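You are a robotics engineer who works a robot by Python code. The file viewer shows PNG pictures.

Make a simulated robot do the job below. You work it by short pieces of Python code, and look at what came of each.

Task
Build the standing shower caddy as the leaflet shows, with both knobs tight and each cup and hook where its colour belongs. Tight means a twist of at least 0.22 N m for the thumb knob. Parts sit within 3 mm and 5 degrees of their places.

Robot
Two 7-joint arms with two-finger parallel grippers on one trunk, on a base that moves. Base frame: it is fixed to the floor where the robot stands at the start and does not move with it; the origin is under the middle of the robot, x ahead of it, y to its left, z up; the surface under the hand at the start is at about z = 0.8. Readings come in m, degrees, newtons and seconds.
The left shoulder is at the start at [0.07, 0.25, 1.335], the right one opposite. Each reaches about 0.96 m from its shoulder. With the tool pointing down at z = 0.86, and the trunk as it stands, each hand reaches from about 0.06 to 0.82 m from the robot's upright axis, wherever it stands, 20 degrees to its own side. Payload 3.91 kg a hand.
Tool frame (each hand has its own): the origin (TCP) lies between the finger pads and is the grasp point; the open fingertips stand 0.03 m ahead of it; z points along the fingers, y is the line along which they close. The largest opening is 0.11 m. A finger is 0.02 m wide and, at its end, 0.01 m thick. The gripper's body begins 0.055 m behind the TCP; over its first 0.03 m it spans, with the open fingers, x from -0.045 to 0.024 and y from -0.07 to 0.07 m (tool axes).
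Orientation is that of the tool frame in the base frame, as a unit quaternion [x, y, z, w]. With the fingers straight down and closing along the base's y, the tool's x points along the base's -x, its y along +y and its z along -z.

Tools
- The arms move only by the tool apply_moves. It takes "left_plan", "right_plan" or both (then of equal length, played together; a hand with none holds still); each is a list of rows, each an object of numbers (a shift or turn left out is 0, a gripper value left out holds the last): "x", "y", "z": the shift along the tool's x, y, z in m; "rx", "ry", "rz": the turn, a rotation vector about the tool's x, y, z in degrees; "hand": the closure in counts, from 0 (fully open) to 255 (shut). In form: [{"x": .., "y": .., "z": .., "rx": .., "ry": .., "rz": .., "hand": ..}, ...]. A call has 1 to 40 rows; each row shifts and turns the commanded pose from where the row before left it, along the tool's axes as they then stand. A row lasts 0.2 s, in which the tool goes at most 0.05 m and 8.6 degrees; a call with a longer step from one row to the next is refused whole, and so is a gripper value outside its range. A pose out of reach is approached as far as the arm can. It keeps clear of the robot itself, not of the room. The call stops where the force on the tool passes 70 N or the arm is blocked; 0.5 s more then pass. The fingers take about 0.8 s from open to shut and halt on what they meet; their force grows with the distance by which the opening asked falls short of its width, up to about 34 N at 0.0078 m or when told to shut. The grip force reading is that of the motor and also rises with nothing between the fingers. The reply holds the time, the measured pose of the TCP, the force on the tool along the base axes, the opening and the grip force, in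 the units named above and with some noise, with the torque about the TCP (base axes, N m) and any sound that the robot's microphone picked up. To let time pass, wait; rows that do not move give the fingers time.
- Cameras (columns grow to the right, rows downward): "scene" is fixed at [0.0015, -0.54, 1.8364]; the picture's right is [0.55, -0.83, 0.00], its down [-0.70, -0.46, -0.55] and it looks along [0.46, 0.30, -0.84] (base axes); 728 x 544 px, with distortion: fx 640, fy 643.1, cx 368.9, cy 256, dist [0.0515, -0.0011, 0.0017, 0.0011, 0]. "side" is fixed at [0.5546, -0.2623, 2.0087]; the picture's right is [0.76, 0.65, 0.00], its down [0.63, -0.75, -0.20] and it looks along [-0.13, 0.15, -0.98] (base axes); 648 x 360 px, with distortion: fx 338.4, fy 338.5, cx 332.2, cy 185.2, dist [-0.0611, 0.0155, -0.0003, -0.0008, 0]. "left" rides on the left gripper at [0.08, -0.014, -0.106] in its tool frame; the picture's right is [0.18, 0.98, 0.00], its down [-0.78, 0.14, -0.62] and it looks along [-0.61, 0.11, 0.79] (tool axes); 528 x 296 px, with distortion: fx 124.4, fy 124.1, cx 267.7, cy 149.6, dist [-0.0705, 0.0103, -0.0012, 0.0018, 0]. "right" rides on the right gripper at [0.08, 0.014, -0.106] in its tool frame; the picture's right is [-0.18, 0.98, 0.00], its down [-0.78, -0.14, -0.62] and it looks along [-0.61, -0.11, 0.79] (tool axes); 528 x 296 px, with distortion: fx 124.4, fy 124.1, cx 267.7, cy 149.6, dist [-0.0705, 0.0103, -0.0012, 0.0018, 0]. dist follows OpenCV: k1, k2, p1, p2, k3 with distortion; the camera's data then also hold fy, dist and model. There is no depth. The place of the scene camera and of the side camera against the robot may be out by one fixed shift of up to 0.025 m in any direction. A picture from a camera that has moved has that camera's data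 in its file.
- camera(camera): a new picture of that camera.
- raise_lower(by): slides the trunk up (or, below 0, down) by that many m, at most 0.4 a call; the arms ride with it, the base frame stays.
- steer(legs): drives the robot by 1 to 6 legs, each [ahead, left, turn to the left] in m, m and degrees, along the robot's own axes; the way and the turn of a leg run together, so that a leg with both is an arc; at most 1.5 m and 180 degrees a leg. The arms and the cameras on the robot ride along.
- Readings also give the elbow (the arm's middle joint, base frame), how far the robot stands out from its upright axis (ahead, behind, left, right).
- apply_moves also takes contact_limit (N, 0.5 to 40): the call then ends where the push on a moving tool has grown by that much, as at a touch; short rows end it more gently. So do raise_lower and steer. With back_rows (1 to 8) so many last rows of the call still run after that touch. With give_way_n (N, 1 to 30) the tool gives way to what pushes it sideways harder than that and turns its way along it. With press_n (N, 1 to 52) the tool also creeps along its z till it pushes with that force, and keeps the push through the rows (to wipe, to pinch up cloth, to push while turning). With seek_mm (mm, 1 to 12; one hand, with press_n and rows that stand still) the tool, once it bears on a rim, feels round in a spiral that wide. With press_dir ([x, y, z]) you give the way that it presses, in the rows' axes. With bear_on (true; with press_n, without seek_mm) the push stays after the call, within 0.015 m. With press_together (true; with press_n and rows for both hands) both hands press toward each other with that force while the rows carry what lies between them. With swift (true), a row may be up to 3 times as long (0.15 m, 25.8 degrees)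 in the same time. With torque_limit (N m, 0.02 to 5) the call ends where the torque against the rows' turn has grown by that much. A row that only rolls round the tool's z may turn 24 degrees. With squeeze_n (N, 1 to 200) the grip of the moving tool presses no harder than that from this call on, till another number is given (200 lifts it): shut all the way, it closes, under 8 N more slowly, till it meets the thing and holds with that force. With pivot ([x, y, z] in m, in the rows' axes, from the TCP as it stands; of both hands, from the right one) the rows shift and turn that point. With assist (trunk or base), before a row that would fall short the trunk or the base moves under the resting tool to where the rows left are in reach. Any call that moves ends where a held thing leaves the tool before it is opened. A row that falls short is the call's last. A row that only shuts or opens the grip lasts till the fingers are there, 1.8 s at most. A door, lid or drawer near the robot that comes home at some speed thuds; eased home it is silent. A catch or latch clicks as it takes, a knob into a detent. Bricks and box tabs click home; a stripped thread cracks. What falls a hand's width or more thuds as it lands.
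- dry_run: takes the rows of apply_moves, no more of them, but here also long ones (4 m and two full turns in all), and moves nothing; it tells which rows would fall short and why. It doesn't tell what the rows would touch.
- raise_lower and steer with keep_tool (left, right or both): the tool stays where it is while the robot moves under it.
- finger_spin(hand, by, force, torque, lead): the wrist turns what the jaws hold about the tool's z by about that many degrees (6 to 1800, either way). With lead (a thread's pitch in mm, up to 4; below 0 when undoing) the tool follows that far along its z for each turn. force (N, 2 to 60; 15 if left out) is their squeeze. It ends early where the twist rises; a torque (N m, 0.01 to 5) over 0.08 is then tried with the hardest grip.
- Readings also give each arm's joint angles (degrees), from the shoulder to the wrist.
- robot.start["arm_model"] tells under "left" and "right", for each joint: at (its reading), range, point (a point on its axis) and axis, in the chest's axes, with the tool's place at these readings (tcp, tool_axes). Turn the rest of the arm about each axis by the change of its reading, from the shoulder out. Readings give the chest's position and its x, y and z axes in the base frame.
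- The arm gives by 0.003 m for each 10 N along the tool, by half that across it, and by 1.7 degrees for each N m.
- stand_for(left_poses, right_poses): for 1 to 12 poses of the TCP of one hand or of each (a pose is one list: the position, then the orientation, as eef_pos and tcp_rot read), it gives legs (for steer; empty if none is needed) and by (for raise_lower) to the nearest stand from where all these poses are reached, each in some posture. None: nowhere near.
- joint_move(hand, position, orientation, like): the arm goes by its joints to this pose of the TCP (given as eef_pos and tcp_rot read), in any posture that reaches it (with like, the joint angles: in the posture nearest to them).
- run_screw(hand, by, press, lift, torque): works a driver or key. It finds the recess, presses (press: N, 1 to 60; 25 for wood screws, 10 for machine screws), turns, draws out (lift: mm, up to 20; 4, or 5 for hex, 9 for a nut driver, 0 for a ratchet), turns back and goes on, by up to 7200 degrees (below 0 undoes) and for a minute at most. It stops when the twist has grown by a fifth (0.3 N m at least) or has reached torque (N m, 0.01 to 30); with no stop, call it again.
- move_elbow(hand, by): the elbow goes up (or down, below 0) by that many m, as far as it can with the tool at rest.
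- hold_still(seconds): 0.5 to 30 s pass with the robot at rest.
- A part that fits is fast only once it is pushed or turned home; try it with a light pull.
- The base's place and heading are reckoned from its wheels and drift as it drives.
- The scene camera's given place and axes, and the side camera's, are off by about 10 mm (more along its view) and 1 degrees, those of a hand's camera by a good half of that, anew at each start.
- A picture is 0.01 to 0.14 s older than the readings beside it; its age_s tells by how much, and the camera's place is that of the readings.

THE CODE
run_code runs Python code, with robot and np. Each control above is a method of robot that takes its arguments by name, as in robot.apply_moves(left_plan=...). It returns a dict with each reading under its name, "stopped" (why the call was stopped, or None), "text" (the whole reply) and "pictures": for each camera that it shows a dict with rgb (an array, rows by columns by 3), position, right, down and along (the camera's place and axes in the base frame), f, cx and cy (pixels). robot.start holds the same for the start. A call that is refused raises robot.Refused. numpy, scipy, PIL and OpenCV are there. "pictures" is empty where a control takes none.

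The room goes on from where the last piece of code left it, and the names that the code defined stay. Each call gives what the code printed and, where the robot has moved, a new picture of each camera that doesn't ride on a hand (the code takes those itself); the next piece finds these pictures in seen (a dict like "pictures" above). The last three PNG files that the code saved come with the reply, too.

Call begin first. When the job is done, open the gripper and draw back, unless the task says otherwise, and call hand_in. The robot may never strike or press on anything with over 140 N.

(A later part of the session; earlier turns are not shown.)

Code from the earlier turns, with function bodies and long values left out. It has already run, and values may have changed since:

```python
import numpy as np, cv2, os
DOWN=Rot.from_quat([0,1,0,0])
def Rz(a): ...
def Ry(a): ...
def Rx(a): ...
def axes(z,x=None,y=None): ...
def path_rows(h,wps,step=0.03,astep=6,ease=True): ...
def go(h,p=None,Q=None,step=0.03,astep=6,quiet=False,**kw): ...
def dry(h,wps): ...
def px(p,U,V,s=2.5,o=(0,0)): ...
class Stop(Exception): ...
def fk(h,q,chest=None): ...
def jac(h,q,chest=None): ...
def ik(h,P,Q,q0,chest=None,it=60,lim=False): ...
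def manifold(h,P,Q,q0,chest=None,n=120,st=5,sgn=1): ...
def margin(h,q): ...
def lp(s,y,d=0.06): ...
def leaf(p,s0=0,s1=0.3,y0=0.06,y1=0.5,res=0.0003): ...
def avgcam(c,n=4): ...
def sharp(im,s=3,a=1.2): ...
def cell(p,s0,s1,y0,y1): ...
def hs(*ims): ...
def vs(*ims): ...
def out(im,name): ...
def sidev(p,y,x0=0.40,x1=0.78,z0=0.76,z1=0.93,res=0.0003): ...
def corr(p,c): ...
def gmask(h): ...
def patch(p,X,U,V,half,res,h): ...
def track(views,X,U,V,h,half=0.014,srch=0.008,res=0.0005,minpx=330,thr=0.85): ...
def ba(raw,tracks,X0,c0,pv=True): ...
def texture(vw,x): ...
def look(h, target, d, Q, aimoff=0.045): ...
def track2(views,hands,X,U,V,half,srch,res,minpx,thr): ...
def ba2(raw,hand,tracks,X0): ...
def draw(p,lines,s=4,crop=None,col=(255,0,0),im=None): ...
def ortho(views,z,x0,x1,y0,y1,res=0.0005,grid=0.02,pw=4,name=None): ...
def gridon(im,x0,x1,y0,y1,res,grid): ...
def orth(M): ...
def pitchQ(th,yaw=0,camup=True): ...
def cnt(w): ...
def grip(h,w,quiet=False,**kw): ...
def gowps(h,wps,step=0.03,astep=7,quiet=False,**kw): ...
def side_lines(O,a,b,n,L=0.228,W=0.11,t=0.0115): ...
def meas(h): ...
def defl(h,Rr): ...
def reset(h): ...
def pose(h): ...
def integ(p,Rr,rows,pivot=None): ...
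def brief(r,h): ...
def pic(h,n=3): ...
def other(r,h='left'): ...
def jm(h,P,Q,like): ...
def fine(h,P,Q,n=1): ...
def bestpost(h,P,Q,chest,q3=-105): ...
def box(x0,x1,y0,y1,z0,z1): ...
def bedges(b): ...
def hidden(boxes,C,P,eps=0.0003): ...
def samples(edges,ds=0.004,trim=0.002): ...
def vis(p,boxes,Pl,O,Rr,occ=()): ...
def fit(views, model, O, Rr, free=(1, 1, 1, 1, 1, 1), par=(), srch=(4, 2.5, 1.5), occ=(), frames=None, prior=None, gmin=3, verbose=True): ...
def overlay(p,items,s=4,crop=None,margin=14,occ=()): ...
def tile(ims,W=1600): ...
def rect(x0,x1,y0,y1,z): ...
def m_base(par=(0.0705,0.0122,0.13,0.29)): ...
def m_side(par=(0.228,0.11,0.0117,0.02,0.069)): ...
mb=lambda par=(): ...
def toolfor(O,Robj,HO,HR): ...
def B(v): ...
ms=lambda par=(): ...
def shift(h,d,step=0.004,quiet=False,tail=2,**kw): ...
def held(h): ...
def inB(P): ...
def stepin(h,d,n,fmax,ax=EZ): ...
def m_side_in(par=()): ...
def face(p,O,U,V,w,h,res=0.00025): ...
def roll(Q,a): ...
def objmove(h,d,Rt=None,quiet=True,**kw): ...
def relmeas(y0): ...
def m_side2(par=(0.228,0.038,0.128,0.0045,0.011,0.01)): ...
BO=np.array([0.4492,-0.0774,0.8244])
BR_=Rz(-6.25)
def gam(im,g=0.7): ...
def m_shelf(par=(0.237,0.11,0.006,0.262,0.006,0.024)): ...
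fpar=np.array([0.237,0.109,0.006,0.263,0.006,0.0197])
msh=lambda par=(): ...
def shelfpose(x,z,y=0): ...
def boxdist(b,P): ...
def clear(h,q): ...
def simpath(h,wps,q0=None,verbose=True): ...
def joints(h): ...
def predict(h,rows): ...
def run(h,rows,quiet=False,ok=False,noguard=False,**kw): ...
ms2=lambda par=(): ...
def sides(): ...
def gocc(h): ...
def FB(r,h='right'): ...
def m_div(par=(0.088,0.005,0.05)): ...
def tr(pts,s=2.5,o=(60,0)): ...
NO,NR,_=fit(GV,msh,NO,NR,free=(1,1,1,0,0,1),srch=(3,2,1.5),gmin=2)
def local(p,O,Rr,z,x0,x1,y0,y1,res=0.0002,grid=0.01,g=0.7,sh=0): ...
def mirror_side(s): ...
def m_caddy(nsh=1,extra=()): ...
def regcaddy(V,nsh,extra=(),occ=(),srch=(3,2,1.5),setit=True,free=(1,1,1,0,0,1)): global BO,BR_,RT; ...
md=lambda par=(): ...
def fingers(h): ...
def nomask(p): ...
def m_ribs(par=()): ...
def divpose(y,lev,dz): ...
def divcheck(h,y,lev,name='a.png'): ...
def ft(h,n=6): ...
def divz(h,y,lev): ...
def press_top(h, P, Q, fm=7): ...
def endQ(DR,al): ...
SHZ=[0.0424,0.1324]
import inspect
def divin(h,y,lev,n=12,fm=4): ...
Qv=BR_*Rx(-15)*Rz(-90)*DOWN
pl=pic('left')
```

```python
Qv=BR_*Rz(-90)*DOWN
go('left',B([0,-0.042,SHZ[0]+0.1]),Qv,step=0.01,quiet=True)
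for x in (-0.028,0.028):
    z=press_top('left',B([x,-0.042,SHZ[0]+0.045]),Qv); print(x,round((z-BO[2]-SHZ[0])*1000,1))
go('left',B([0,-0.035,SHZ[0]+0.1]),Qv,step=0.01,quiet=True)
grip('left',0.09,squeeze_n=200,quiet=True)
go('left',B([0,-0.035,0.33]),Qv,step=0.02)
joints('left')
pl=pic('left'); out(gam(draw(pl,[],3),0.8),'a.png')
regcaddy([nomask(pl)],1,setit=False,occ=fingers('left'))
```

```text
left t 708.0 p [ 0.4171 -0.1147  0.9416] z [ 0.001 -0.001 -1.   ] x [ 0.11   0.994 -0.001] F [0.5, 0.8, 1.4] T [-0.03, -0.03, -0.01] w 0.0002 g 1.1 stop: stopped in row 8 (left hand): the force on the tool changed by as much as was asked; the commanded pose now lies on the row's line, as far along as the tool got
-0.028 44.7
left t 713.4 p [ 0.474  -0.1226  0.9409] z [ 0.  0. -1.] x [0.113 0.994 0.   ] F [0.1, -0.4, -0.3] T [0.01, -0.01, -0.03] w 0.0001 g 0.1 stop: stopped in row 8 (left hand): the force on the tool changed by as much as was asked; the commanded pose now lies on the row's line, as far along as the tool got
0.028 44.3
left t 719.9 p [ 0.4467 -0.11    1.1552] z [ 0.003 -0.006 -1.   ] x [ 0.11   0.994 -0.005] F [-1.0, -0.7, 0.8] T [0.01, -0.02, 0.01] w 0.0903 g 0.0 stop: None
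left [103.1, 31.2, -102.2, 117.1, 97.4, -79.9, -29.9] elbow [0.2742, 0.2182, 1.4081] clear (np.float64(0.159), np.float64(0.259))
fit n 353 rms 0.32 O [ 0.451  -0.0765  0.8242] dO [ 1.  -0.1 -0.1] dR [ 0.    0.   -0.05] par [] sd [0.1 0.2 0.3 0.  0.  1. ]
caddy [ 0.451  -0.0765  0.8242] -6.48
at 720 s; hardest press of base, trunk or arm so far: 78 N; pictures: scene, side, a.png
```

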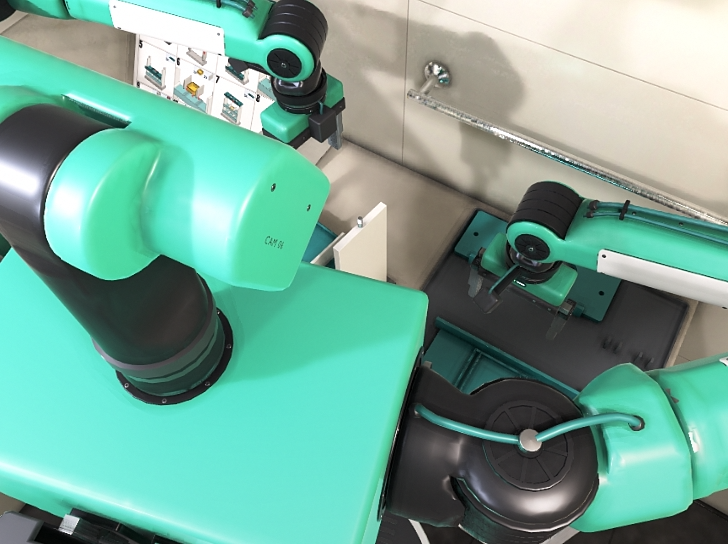

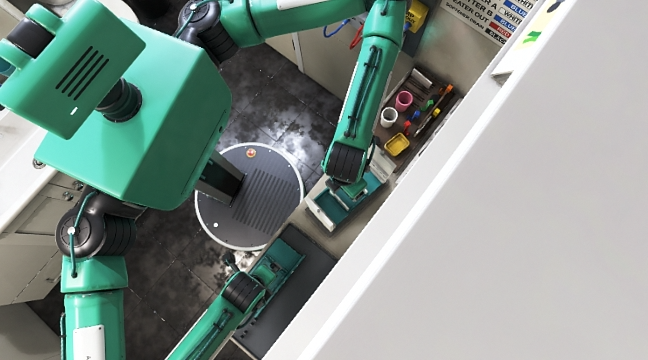

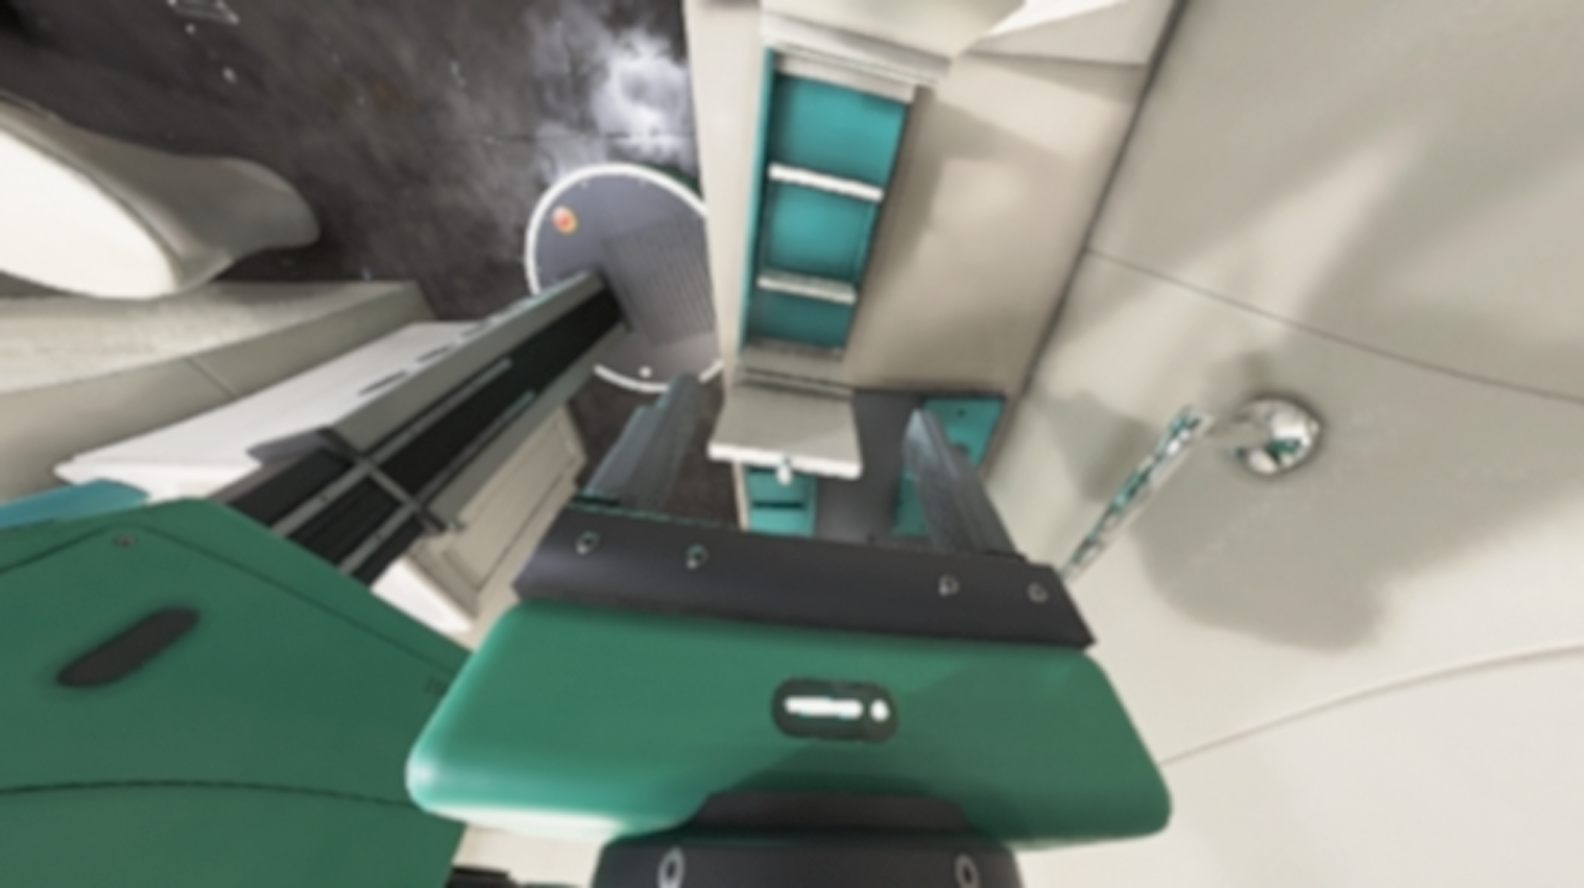

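```python
go('left',[0.44,0.22,1.16],Rz(-60)*DOWN,step=0.03)
joints('left')
print(NO,NR.as_euler('xyz',degrees=True),fpar)
Qg=Rz(92.4)*DOWN
simpath('right',[([0.46,-0.45,0.95],DOWN),([0.48,-0.47,0.95],Qg),([0.48,-0.47,0.852],Qg)])
```

```text
left t 723.6 p [0.4388 0.2203 1.1617] z [-0.003  0.006 -1.   ] x [-0.5    0.866  0.007] F [-0.4, 0.5, 0.4] T [-0.02, 0.01, -0.01] w 0.0903 g 0.2 stop: None
left [104.9, 63.6, -106.5, 101.9, 95.4, -85.6, -40.4] elbow [0.0812, 0.3221, 1.3807] clear (np.float64(0.21), None)
[ 0.4764 -0.4598  0.8137] [   0.        0.     -177.6771] [0.237  0.109  0.006  0.263  0.006  0.0197]
[  81.   57. -116.  128.   64.  -67.   95.] elbow [ 0.47 -0.79  1.29] wrist [ 0.46 -0.45  1.14] m 8 e 0.0 clear 0.189 0.17
[  92.   57. -129.  126.   67.  -60.   -0.] elbow [ 0.47 -0.79  1.33] wrist [ 0.48 -0.47  1.14] m 16 e 0.0 clear 0.191 0.15
[  80.   51. -130.  116.   58.  -52.    3.] elbow [ 0.49 -0.75  1.28] wrist [ 0.48 -0.47  1.04] m 17 e 0.0 clear 0.202 0.14
at 724 s; hardest press of base, trunk or arm so far: 78 N; pictures: scene, side
```

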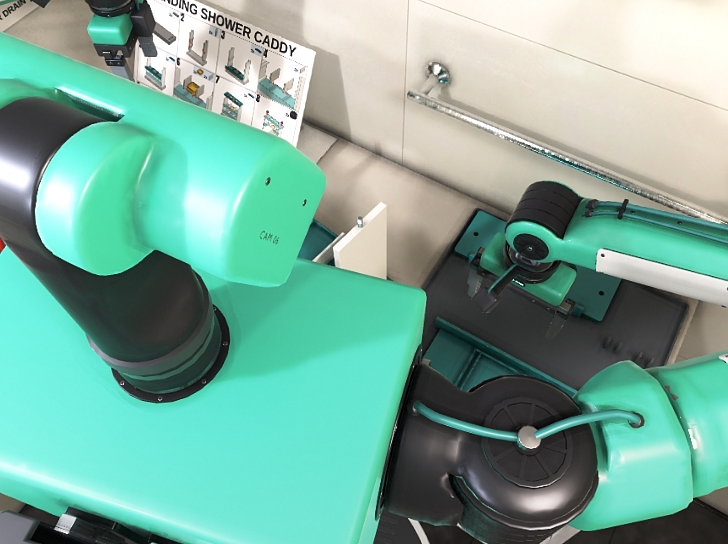

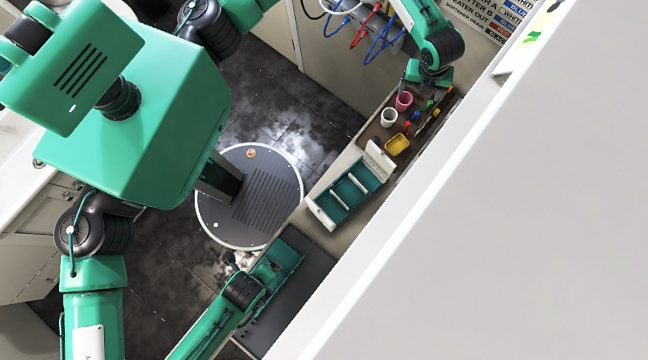

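```python
V=[]
go('right',[0.47,-0.46,0.97],DOWN,quiet=True); V.append(nomask(pic('right')))
go('right',[0.46,-0.44,0.97],Rz(45)*DOWN,quiet=True); V.append(nomask(pic('right')))
go('right',[0.46,-0.46,0.94],Qg,quiet=True); V.append(nomask(pic('right')))
joints('right')
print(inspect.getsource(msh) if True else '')
NO,NR,_=fit(V,msh,NO,NR,free=(1,1,1,0,0,1),srch=(3,2,1.5))
print(NR.as_euler('xyz',degrees=True))
out(tile([gam(overlay(v,[(msh(),NO,NR)],4),0.7) for v in V]),'a.png')
```

```text
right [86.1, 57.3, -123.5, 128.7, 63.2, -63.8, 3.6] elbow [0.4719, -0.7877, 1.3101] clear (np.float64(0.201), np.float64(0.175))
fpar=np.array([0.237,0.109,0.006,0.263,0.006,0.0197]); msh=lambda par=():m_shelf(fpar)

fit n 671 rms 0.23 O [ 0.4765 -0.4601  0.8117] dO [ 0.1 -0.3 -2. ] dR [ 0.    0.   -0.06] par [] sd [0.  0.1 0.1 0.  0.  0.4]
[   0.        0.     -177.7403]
at 730 s; hardest press of base, trunk or arm so far: 78 N; pictures: scene, side, a.png
```

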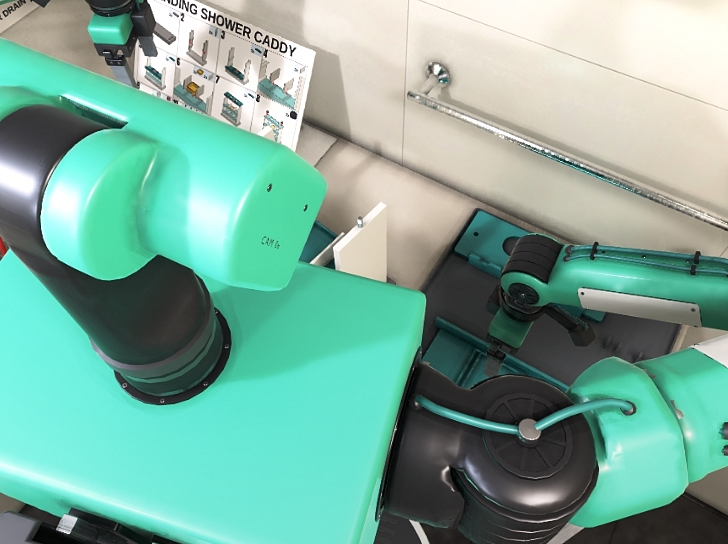

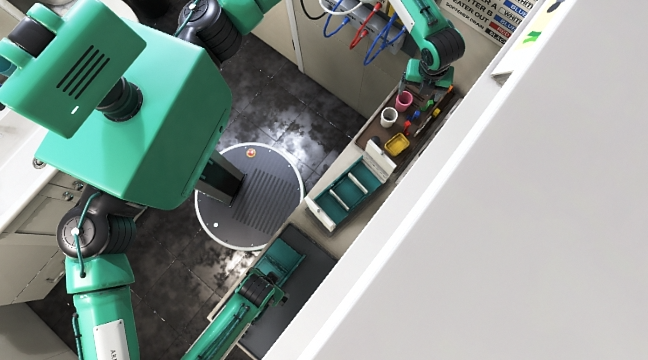

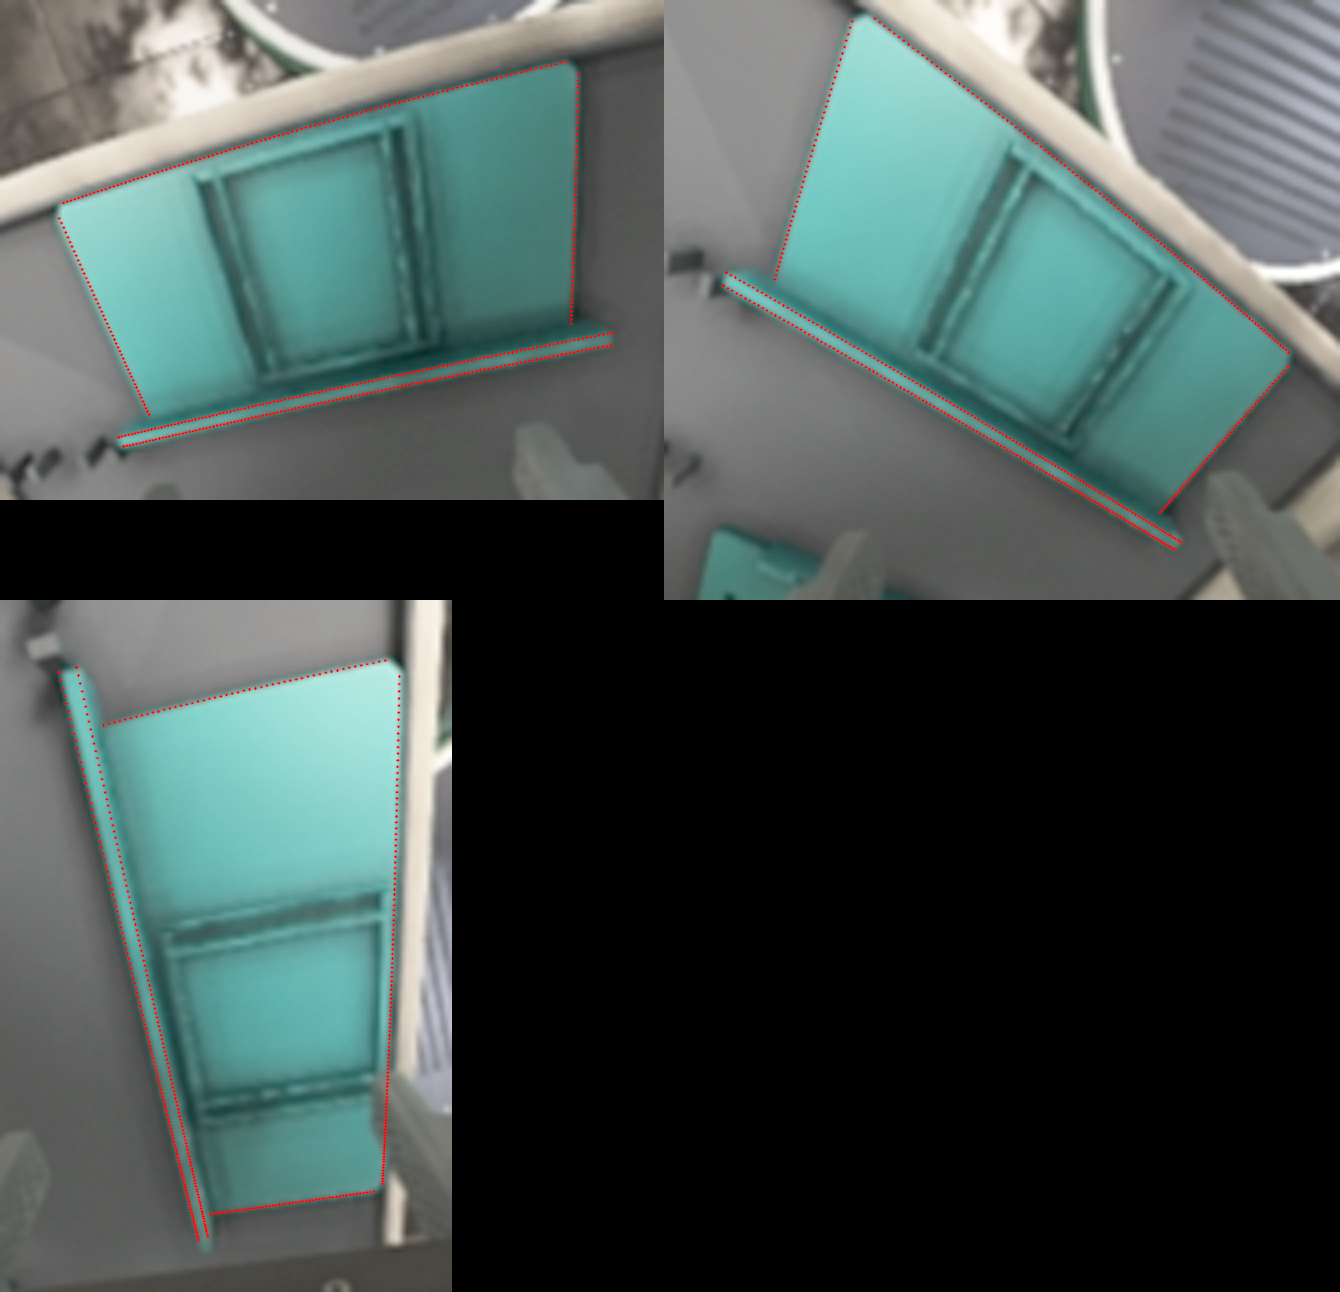

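```python
Qg=NR*Rz(-90)*DOWN; Pg=NO+NR.apply([-0.003,0,0.0385]); print(Pg,Qg.as_matrix().round(3))
HO=Qg.inv().apply(NO-Pg); HR=Qg.inv()*NR
Pf,Qf=shelfpose(-0.185,0.133); Pe,_=shelfpose(-0.055,0.133); print(Pf,Pe)
print([ (j['range']) for j in robot.start['arm_model']['right']['joints']] if 'joints' in robot.start['arm_model']['right'] else robot.start['arm_model']['right'])
W=[(Pg,Qg),(Pg+[0,0,0.2],Qg),([0.45,-0.42,1.15],Rz(60)*Qg),([0.40,-0.3,1.15],Rz(120)*Qg),([0.30,-0.12,1.15],Rz(160)*Qg),([Pf[0],Pf[1],1.15],Qf),(Pf,Qf),(Pe,Qf)]
simpath('right',W)
```

```text
[ 0.4795 -0.46    0.8502] [[ 0.039 -0.999  0.   ]
 [-0.999 -0.039  0.   ]
 [-0.     0.    -1.   ]]
[ 0.2632 -0.0554  0.9958] [ 0.3924 -0.0699  0.9958]
{'at': [76.44, 18.02, -80.47, 79.24, -103.81, 92.55, -120.19], 'range': [[-66.0, 170.0], [-23.0, 147.0], [-147.0, 147.0], [2.0, 144.0], [-164.0, 164.0], [-115.0, 115.0], [-172.0, 172.0]], 'point': [[0.0643, -0.1743, 0.0006], [0.0643, -0.2499, 0.0006], [0.1753, -0.287, -0.0256], [0.4411, -0.3549, -0.0851], [0.5175, -0.2622, -0.0841], [0.6438, -0.045, -0.072], [0.6442, -0.045, -0.127]], 'axis': [[0.0, -1.0, 0.0001], [-0.2303, -0.0001, -0.9731], [0.9254, -0.3094, -0.219], [0.1773, -0.1573, 0.9715], [0.502, 0.8635, 0.0482], [-0.8644, 0.5028, -0.0066], [0.0075, -0.0002, -1.0]], 'slides': [False, False, False, False, False, False, False], 'tcp': [0.6452, -0.045, -0.262], 'tool_axes': [[-1.0, 0.0, -0.0075], [0.0, 1.0, -0.0002], [0.0075, -0.0002, -1.0]]}
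[  77.   51. -125.  116.   58.  -55.    2.] elbow [ 0.49 -0.76  1.26] wrist [ 0.48 -0.46  1.04] m 17 e 0.0 clear 0.192 0.14
[  99.   62. -118.  132.   80.  -72.   -4.] elbow [ 0.45 -0.81  1.36] wrist [ 0.48 -0.46  1.24] m 12 e 0.0 clear 0.193 0.143
[ 110.   56. -111.  137.   95.  -79.  -57.] elbow [ 0.47 -0.78  1.41] wrist [ 0.45 -0.42  1.34] m 7 e 0.0 clear 0.22 0.177
[ 106.   33. -105.  133.   96.  -77.  -98.] elbow [ 0.53 -0.64  1.42] wrist [ 0.4  -0.3   1.34] m 7 e 0.0 clear 0.16 0.25
[ 103.   -0.  -98.  115.   98.  -78. -122.] elbow [ 0.52 -0.41  1.42] wrist [ 0.3  -0.12  1.34] m 13 e 0.0 clear 0.148 0.296
[ 102.  -11.  -96.  105.   99.  -79. -132.] elbow [ 0.49 -0.34  1.41] wrist [ 0.26 -0.06  1.34] m 12 e 0.0 clear 0.186 0.301
[  90.  -14. -112.  101.   86.  -69. -130.] elbow [ 0.48 -0.32  1.32] wrist [ 0.26 -0.06  1.19] m 9 e 0.0 clear 0.122 0.241
[  91.   -3. -113.   95.   89.  -67. -148.] elbow [ 0.52 -0.39  1.33] wrist [ 0.39 -0.07  1.19] m 10 e 0.0 clear 0.08 0.22
at 730 s; hardest press of base, trunk or arm so far: 78 N; pictures: none, as the robot has not moved
```

```python
grip('right',0.014,quiet=True,squeeze_n=200)
go('right',Pg+[0,0,0.022],Qg,step=0.015,quiet=True); print(fine('right',Pg+[0,0,0.022],Qg))
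pr=pic('right')
O1,R1,_=fit([nomask(pr)],msh,NO,NR,free=(1,1,0,0,0,1),srch=(2,1.5),occ=fingers('right'))
print('TCP in shelf',np.round(R1.inv().apply(meas('right')[0]-O1)*1000,1))
out(gam(draw(pr,[],6,(170,60,370,220)),0.7),'a.png')
```

```text
(array([0.2, 0.1, 0.1]), array([ 0.02, -0.22,  0.07]))
fit n 104 rms 0.18 O [ 0.4759 -0.4596  0.8117] dO [-0.6  0.5  0. ] dR [ 0.    0.   -0.05] par [] sd [0.1 0.1 0.  0.  0.  1. ]
TCP in shelf [-4.1  0.3 60.7]
at 734 s; hardest press of base, trunk or arm so far: 78 N; pictures: scene, side, a.png
```

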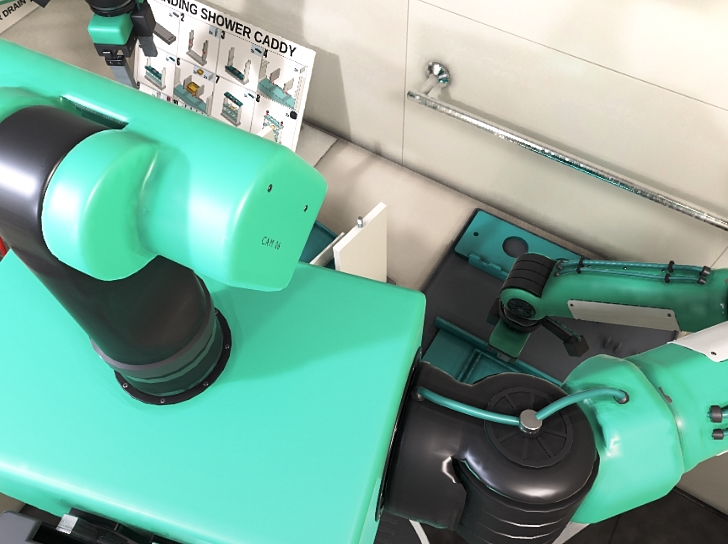

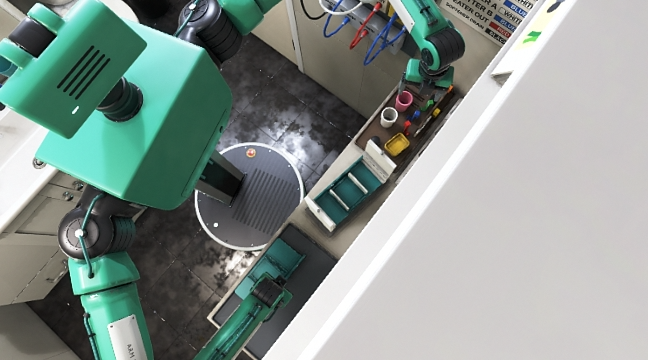

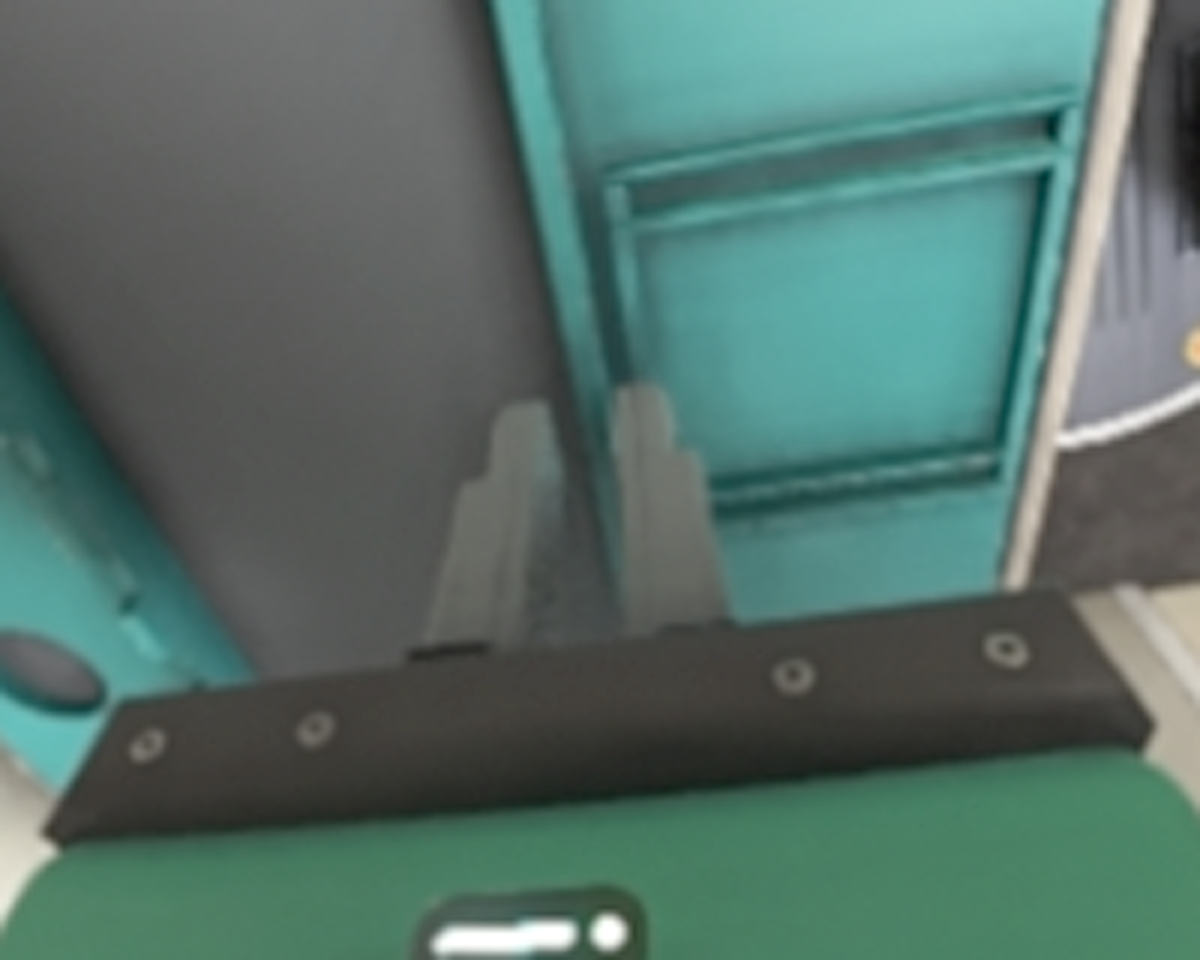

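```python
NO=0.5*(NO+O1); Pg=NO+NR.apply([-0.003,0,0.0385])+[-0.0003,0,0]
go('right',Pg+[0,0,0.016],Qg,step=0.004,quiet=True)
r=shift('right',[0,0,-0.019],step=0.0015,contact_limit=3)
print('TCP in shelf',np.round(NR.inv().apply(meas('right')[0]-NO)*1000,1))
```

```text
right t 737.8 p [ 0.4795 -0.4593  0.8499] z [-0.     0.008 -1.   ] x [ 0.042 -0.999 -0.008] F [-0.1, 0.3, 0.8] T [0.0, -0.02, -0.03] w 0.0136 g 0.1 stop: stopped in row 13 (right hand): the force on the tool changed by as much as was asked; the commanded pose now lies on the row's line, as far along as the tool got
TCP in shelf [-3.4 -0.1 38.8]
at 738 s; hardest press of base, trunk or arm so far: 78 N; pictures: scene, side
```

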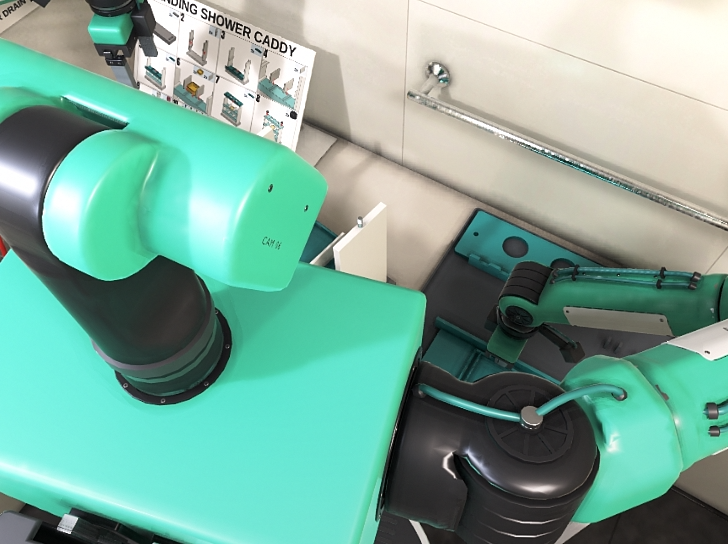

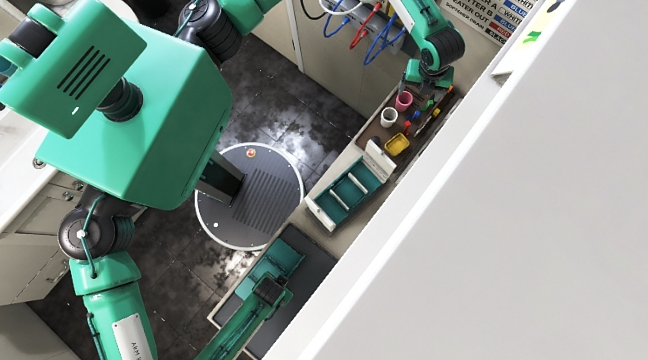

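```python
shift('right',[0,0,0.0003],quiet=True)
grip('right',0.0,squeeze_n=200)
p,Rr=pose('right'); HO=Rr.inv().apply(NO-p); HR=Rr.inv()*NR; print(HO)
shift('right',[0,0,0.02],step=0.003)
shift('right',[0,0,0.10],step=0.015)
def inhand(h,model,free=(1,1,1,1,1,1),srch=(3,2,1.5),prior=[.002]*3+[.03]*3,n=1,name='a.png',setit=True,occ=None):
    global HO,HR
    pr=pic(h); p,Rr=pr['tp'],pr['tR']; O_,R_=p+Rr.apply(HO),Rr*HR
    O1,R1,_=fit([nomask(pr)],model,O_,R_,free=free,srch=srch,occ=fingers(h) if occ is None else occ,prior=prior)
    if setit: HO,HR=Rr.inv().apply(O1-p),Rr.inv()*R1
    print('HO',HO,'obj euler',np.round(R1.as_euler('xyz',degrees=True),2))
    out(hs(gam(overlay(nomask(pr),[(model(),O1,R1)],5,occ=fingers(h)),0.7)),name); return pr
pr=inhand('right',msh)
```

```text
right t 739.0 p [ 0.4794 -0.4595  0.8501] z [-0.006  0.006 -1.   ] x [ 0.04  -0.999 -0.006] F [-0.4, -0.3, 0.8] T [-0.03, 0.05, -0.01] w 0.0053 g 34.4 stop: None
[0.0003 0.0032 0.0389]
right t 740.9 p [ 0.479  -0.4599  0.8715] z [-0.004  0.001 -1.   ] x [ 0.042 -0.999 -0.002] F [-0.4, 0.2, -1.6] T [0.01, -0.1, -0.01] w 0.0053 g 34.3 stop: None
right t 742.8 p [ 0.4789 -0.4595  0.9709] z [-0.007  0.001 -1.   ] x [ 0.042 -0.999 -0.002] F [0.4, 0.8, -1.3] T [-0.02, -0.1, -0.03] w 0.0053 g 34.0 stop: None
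fit n 74 rms 0.28 O [ 0.4748 -0.459   0.9365] dO [-1.   1.2  4.2] dR [-0.87 -2.82  0.85] par [] sd [ 0.2  0.4  1.6  4.9 12.3  2.2]
HO [-0.0009  0.0041  0.0348] obj euler [   1.35    2.58 -176.77]
at 743 s; hardest press of base, trunk or arm so far: 78 N; pictures: scene, side, a.png
```

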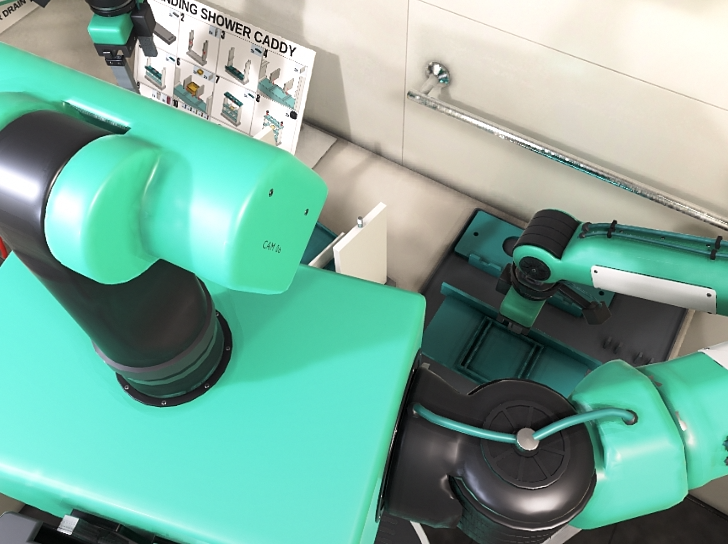

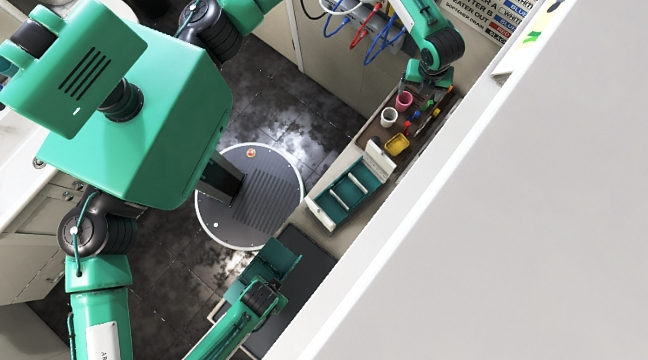

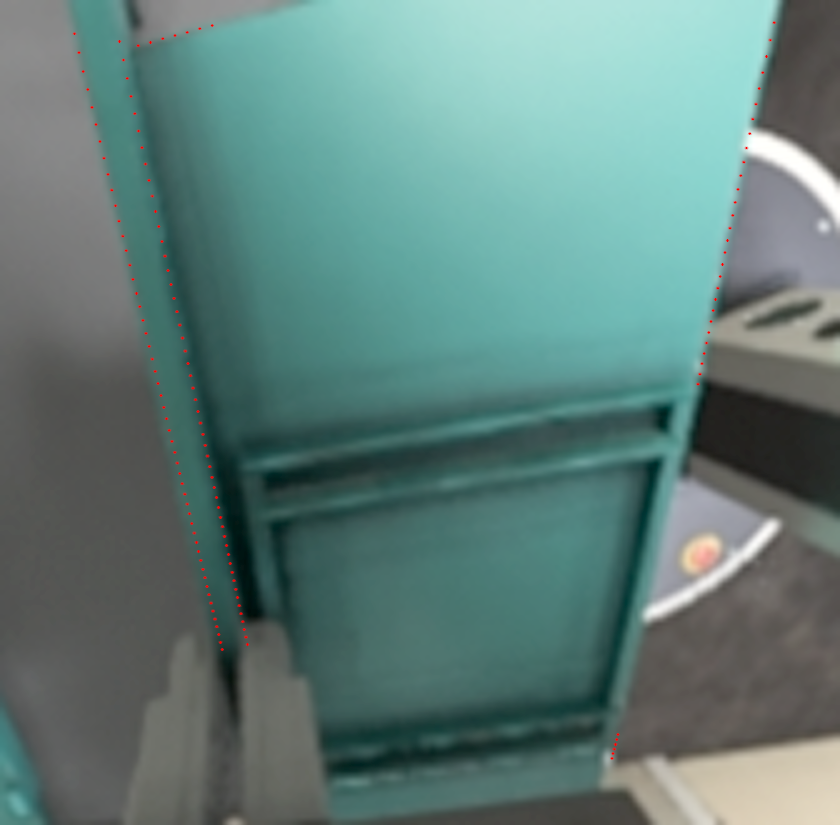

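```python
HO=np.array([0.0003,0.0032,0.0389]); HR=Qg.inv()*NR
pr=inhand('right',msh,prior=[.0004,.0004,.0003,.004,.03,.005],setit=False)
Pf,Qf=shelfpose(-0.185,0.133)
W=[(np.array([0.475,-0.46,1.08]),Qg),([0.45,-0.42,1.15],Rz(50)*Qg),([0.40,-0.3,1.155],Rz(110)*Qg)]
gowps('right',W,step=0.02,astep=4.5); joints('right')
W=[([0.31,-0.13,1.155],Rz(160)*Qg),([Pf[0]+0.01,Pf[1],1.155],Qf)]
simpath('right',W)
```

```text
fit n 73 rms 0.27 O [ 0.4757 -0.4604  0.9326] dO [ 0.  -0.3  0.2] dR [-0.28 -0.07  0.22] par [] sd [0.2 0.2 0.3 3.  3.6 1.9]
HO [0.0003 0.0032 0.0389] obj euler [   0.19   -0.28 -177.4 ]
right t 751.5 p [ 0.3985 -0.2997  1.1548] z [-0.     0.002 -1.   ] x [0.927 0.375 0.   ] F [-0.1, 0.2, -0.9] T [0.09, 0.02, -0.03] w 0.0053 g 33.3 stop: None
right [105.3, 33.1, -103.5, 133.8, 95.7, -77.5, -85.9] elbow [0.5356, -0.6358, 1.4206] clear (np.float64(0.167), np.float64(0.296))
[ 102.    2.  -97.  116.   97.  -79. -122.] elbow [ 0.53 -0.42  1.41] wrist [ 0.31 -0.13  1.35] m 11 e 0.0 clear 0.155 0.296
[ 101.   -9.  -96.  105.   98.  -80. -133.] elbow [ 0.5  -0.35  1.41] wrist [ 0.27 -0.06  1.35] m 14 e 0.0 clear 0.184 0.297
at 752 s; hardest press of base, trunk or arm so far: 78 N; pictures: scene, side, a.png
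```

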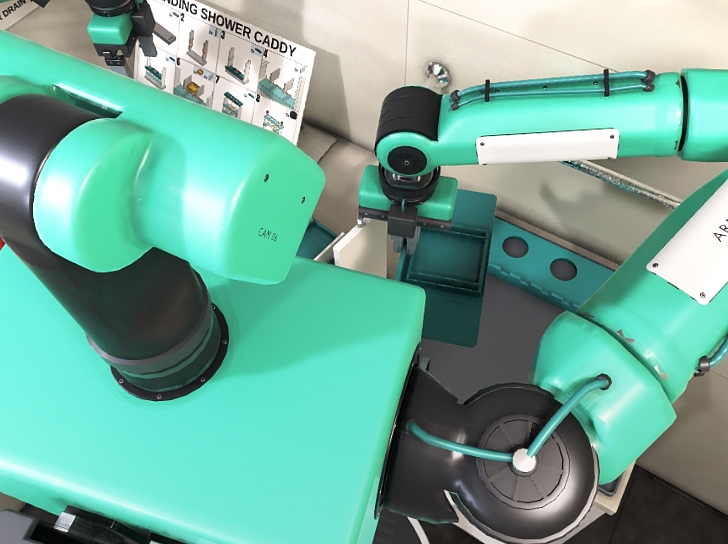

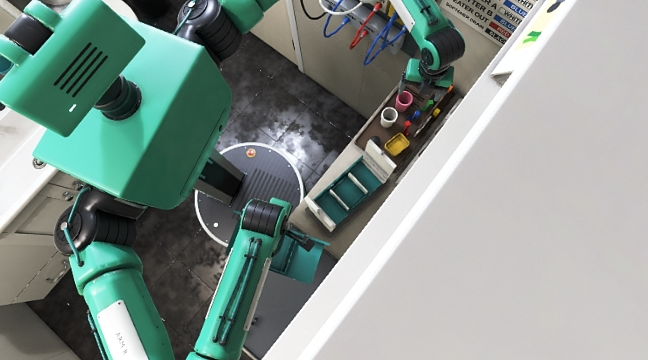

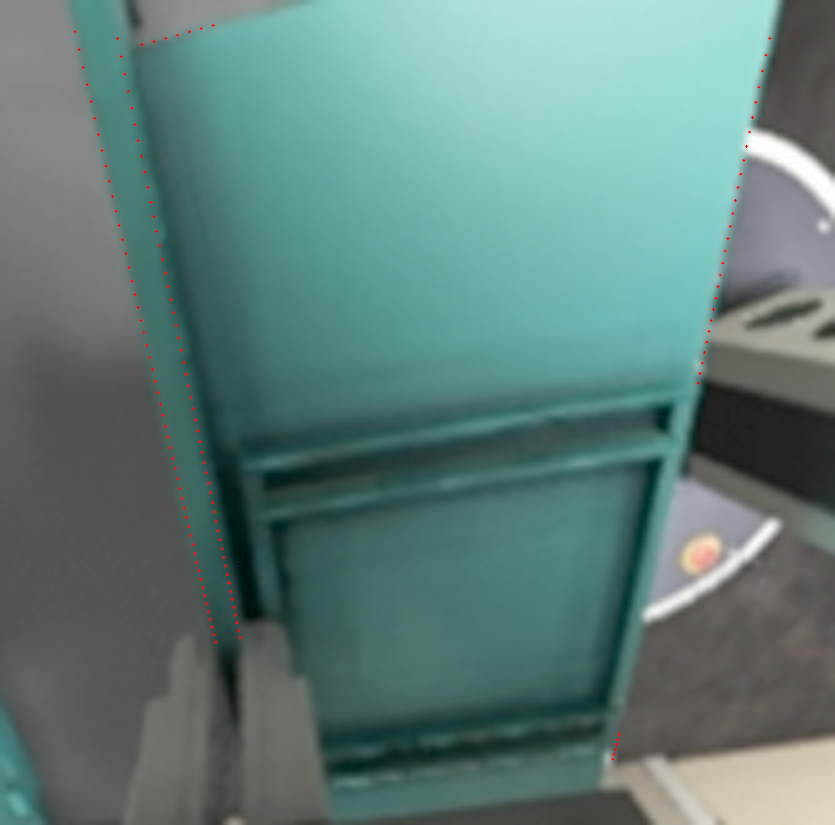

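```python
gowps('right',W,step=0.02,astep=4.5); joints('right')
Pf,Qf=shelfpose(-0.185,0.134)
go('right',Pf,Qf,step=0.012,contact_limit=5); print(fine('right',Pf,Qf)); joints('right')
pr=pic('right'); out(gam(draw(pr,[],3),0.8),'a.png')
```

```text
right t 756.1 p [ 0.2732 -0.0564  1.1546] z [ 0.005 -0.003 -1.   ] x [ 0.11   0.994 -0.003] F [-0.5, -0.8, -1.5] T [0.03, 0.09, 0.01] w 0.0053 g 33.8 stop: None
right [101.2, -9.7, -95.5, 105.7, 98.3, -80.2, -132.0] elbow [0.4956, -0.3422, 1.4061] clear (np.float64(0.224), np.float64(0.306))
right t 762.8 p [ 0.2616 -0.0567  0.9972] z [-0.003 -0.003 -1.   ] x [ 0.11   0.994 -0.003] F [-0.2, 0.0, -2.9] T [0.01, 0.08, 0.0] w 0.0053 g 34.2 stop: None
(array([-0.1, -0.3,  0.1]), array([0.43, 0.2 , 0.12]))
right [88.5, -13.7, -111.7, 102.0, 83.4, -69.1, -128.9] elbow [0.4881, -0.3224, 1.3191] clear (np.float64(0.123), np.float64(0.238))
at 764 s; hardest press of base, trunk or arm so far: 78 N; pictures: scene, side, a.png
```

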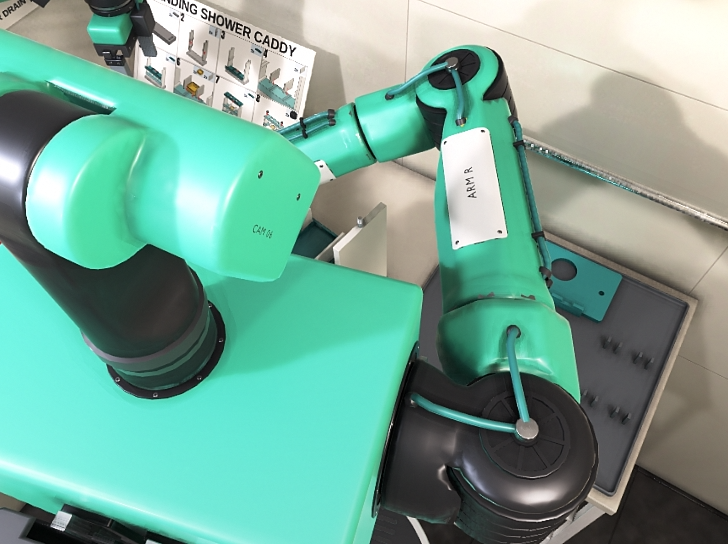

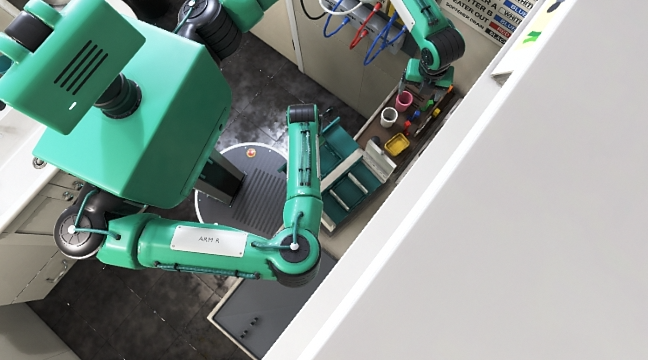

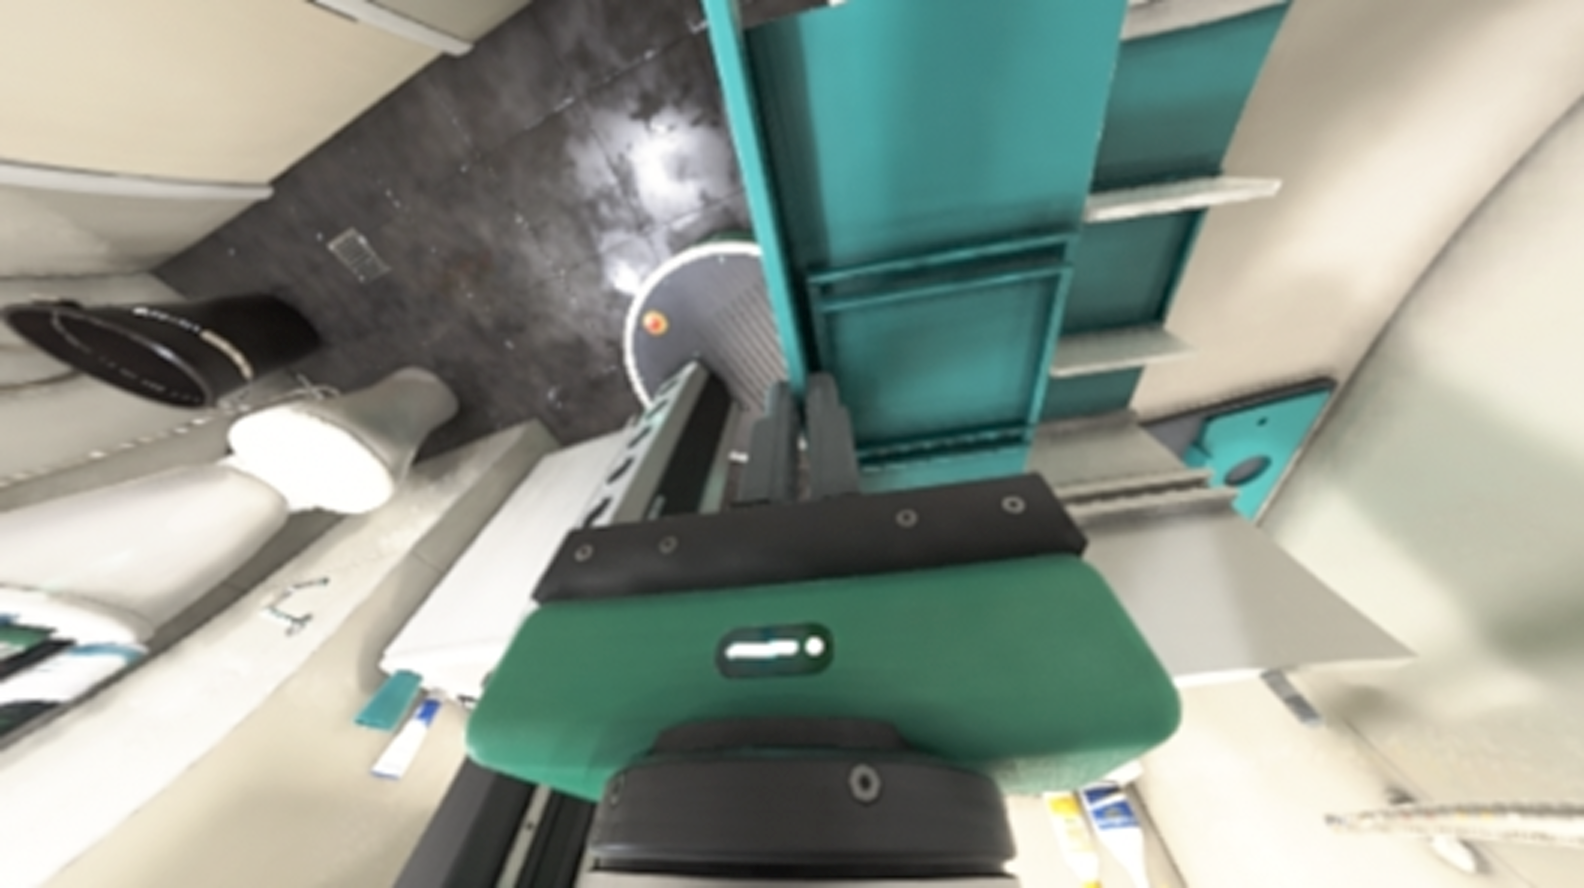

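```python
Ql=BR_*Rx(-32)*Rz(-90)*DOWN
simpath('left',[([0.39,0.17,1.08],Ql),([0.385,0.125,1.0],Ql)])
```

```text
[  91.   69. -106.   99.  121.  -74.  -92.] elbow [0.05 0.33 1.33] wrist [0.4  0.27 1.24] m 33 e 0.0 clear 0.156 None
[  84.   65. -109.  101.  117.  -63.  -91.] elbow [0.07 0.33 1.31] wrist [0.4  0.23 1.16] m 38 e 0.0 clear 0.08 None
at 764 s; hardest press of base, trunk or arm so far: 78 N; pictures: none, as the robot has not moved
```

```python
grip('left',0.11,quiet=True)
gowps('left',[([0.39,0.17,1.08],Ql),([0.375,0.125,1.0],Ql)],step=0.02,astep=5); joints('left')
pl=pic('left'); out(gam(draw(pl,[],3),0.8),'a.png')
pr=pic('right')
O_,R_=held('right')
out(gam(overlay(nomask(pl),[(msh(),O_,R_),(m_caddy(1),BO,BR_)],6,crop=(130,0,400,190),occ=fingers('left')),0.8),'b.png')
```

```text
left t 769.0 p [0.3743 0.1256 1.0008] z [-0.056 -0.526 -0.848] x [ 0.09   0.844 -0.529] F [0.3, -0.4, 0.3] T [0.0, -0.01, 0.02] w 0.1102 g 0.0 stop: None
left [84.3, 67.3, -108.9, 104.3, 116.3, -62.7, -89.8] elbow [0.0596, 0.3262, 1.3112] clear (np.float64(0.084), None)
at 769 s; hardest press of base, trunk or arm so far: 78 N; pictures: scene, side, a.png, b.png
```

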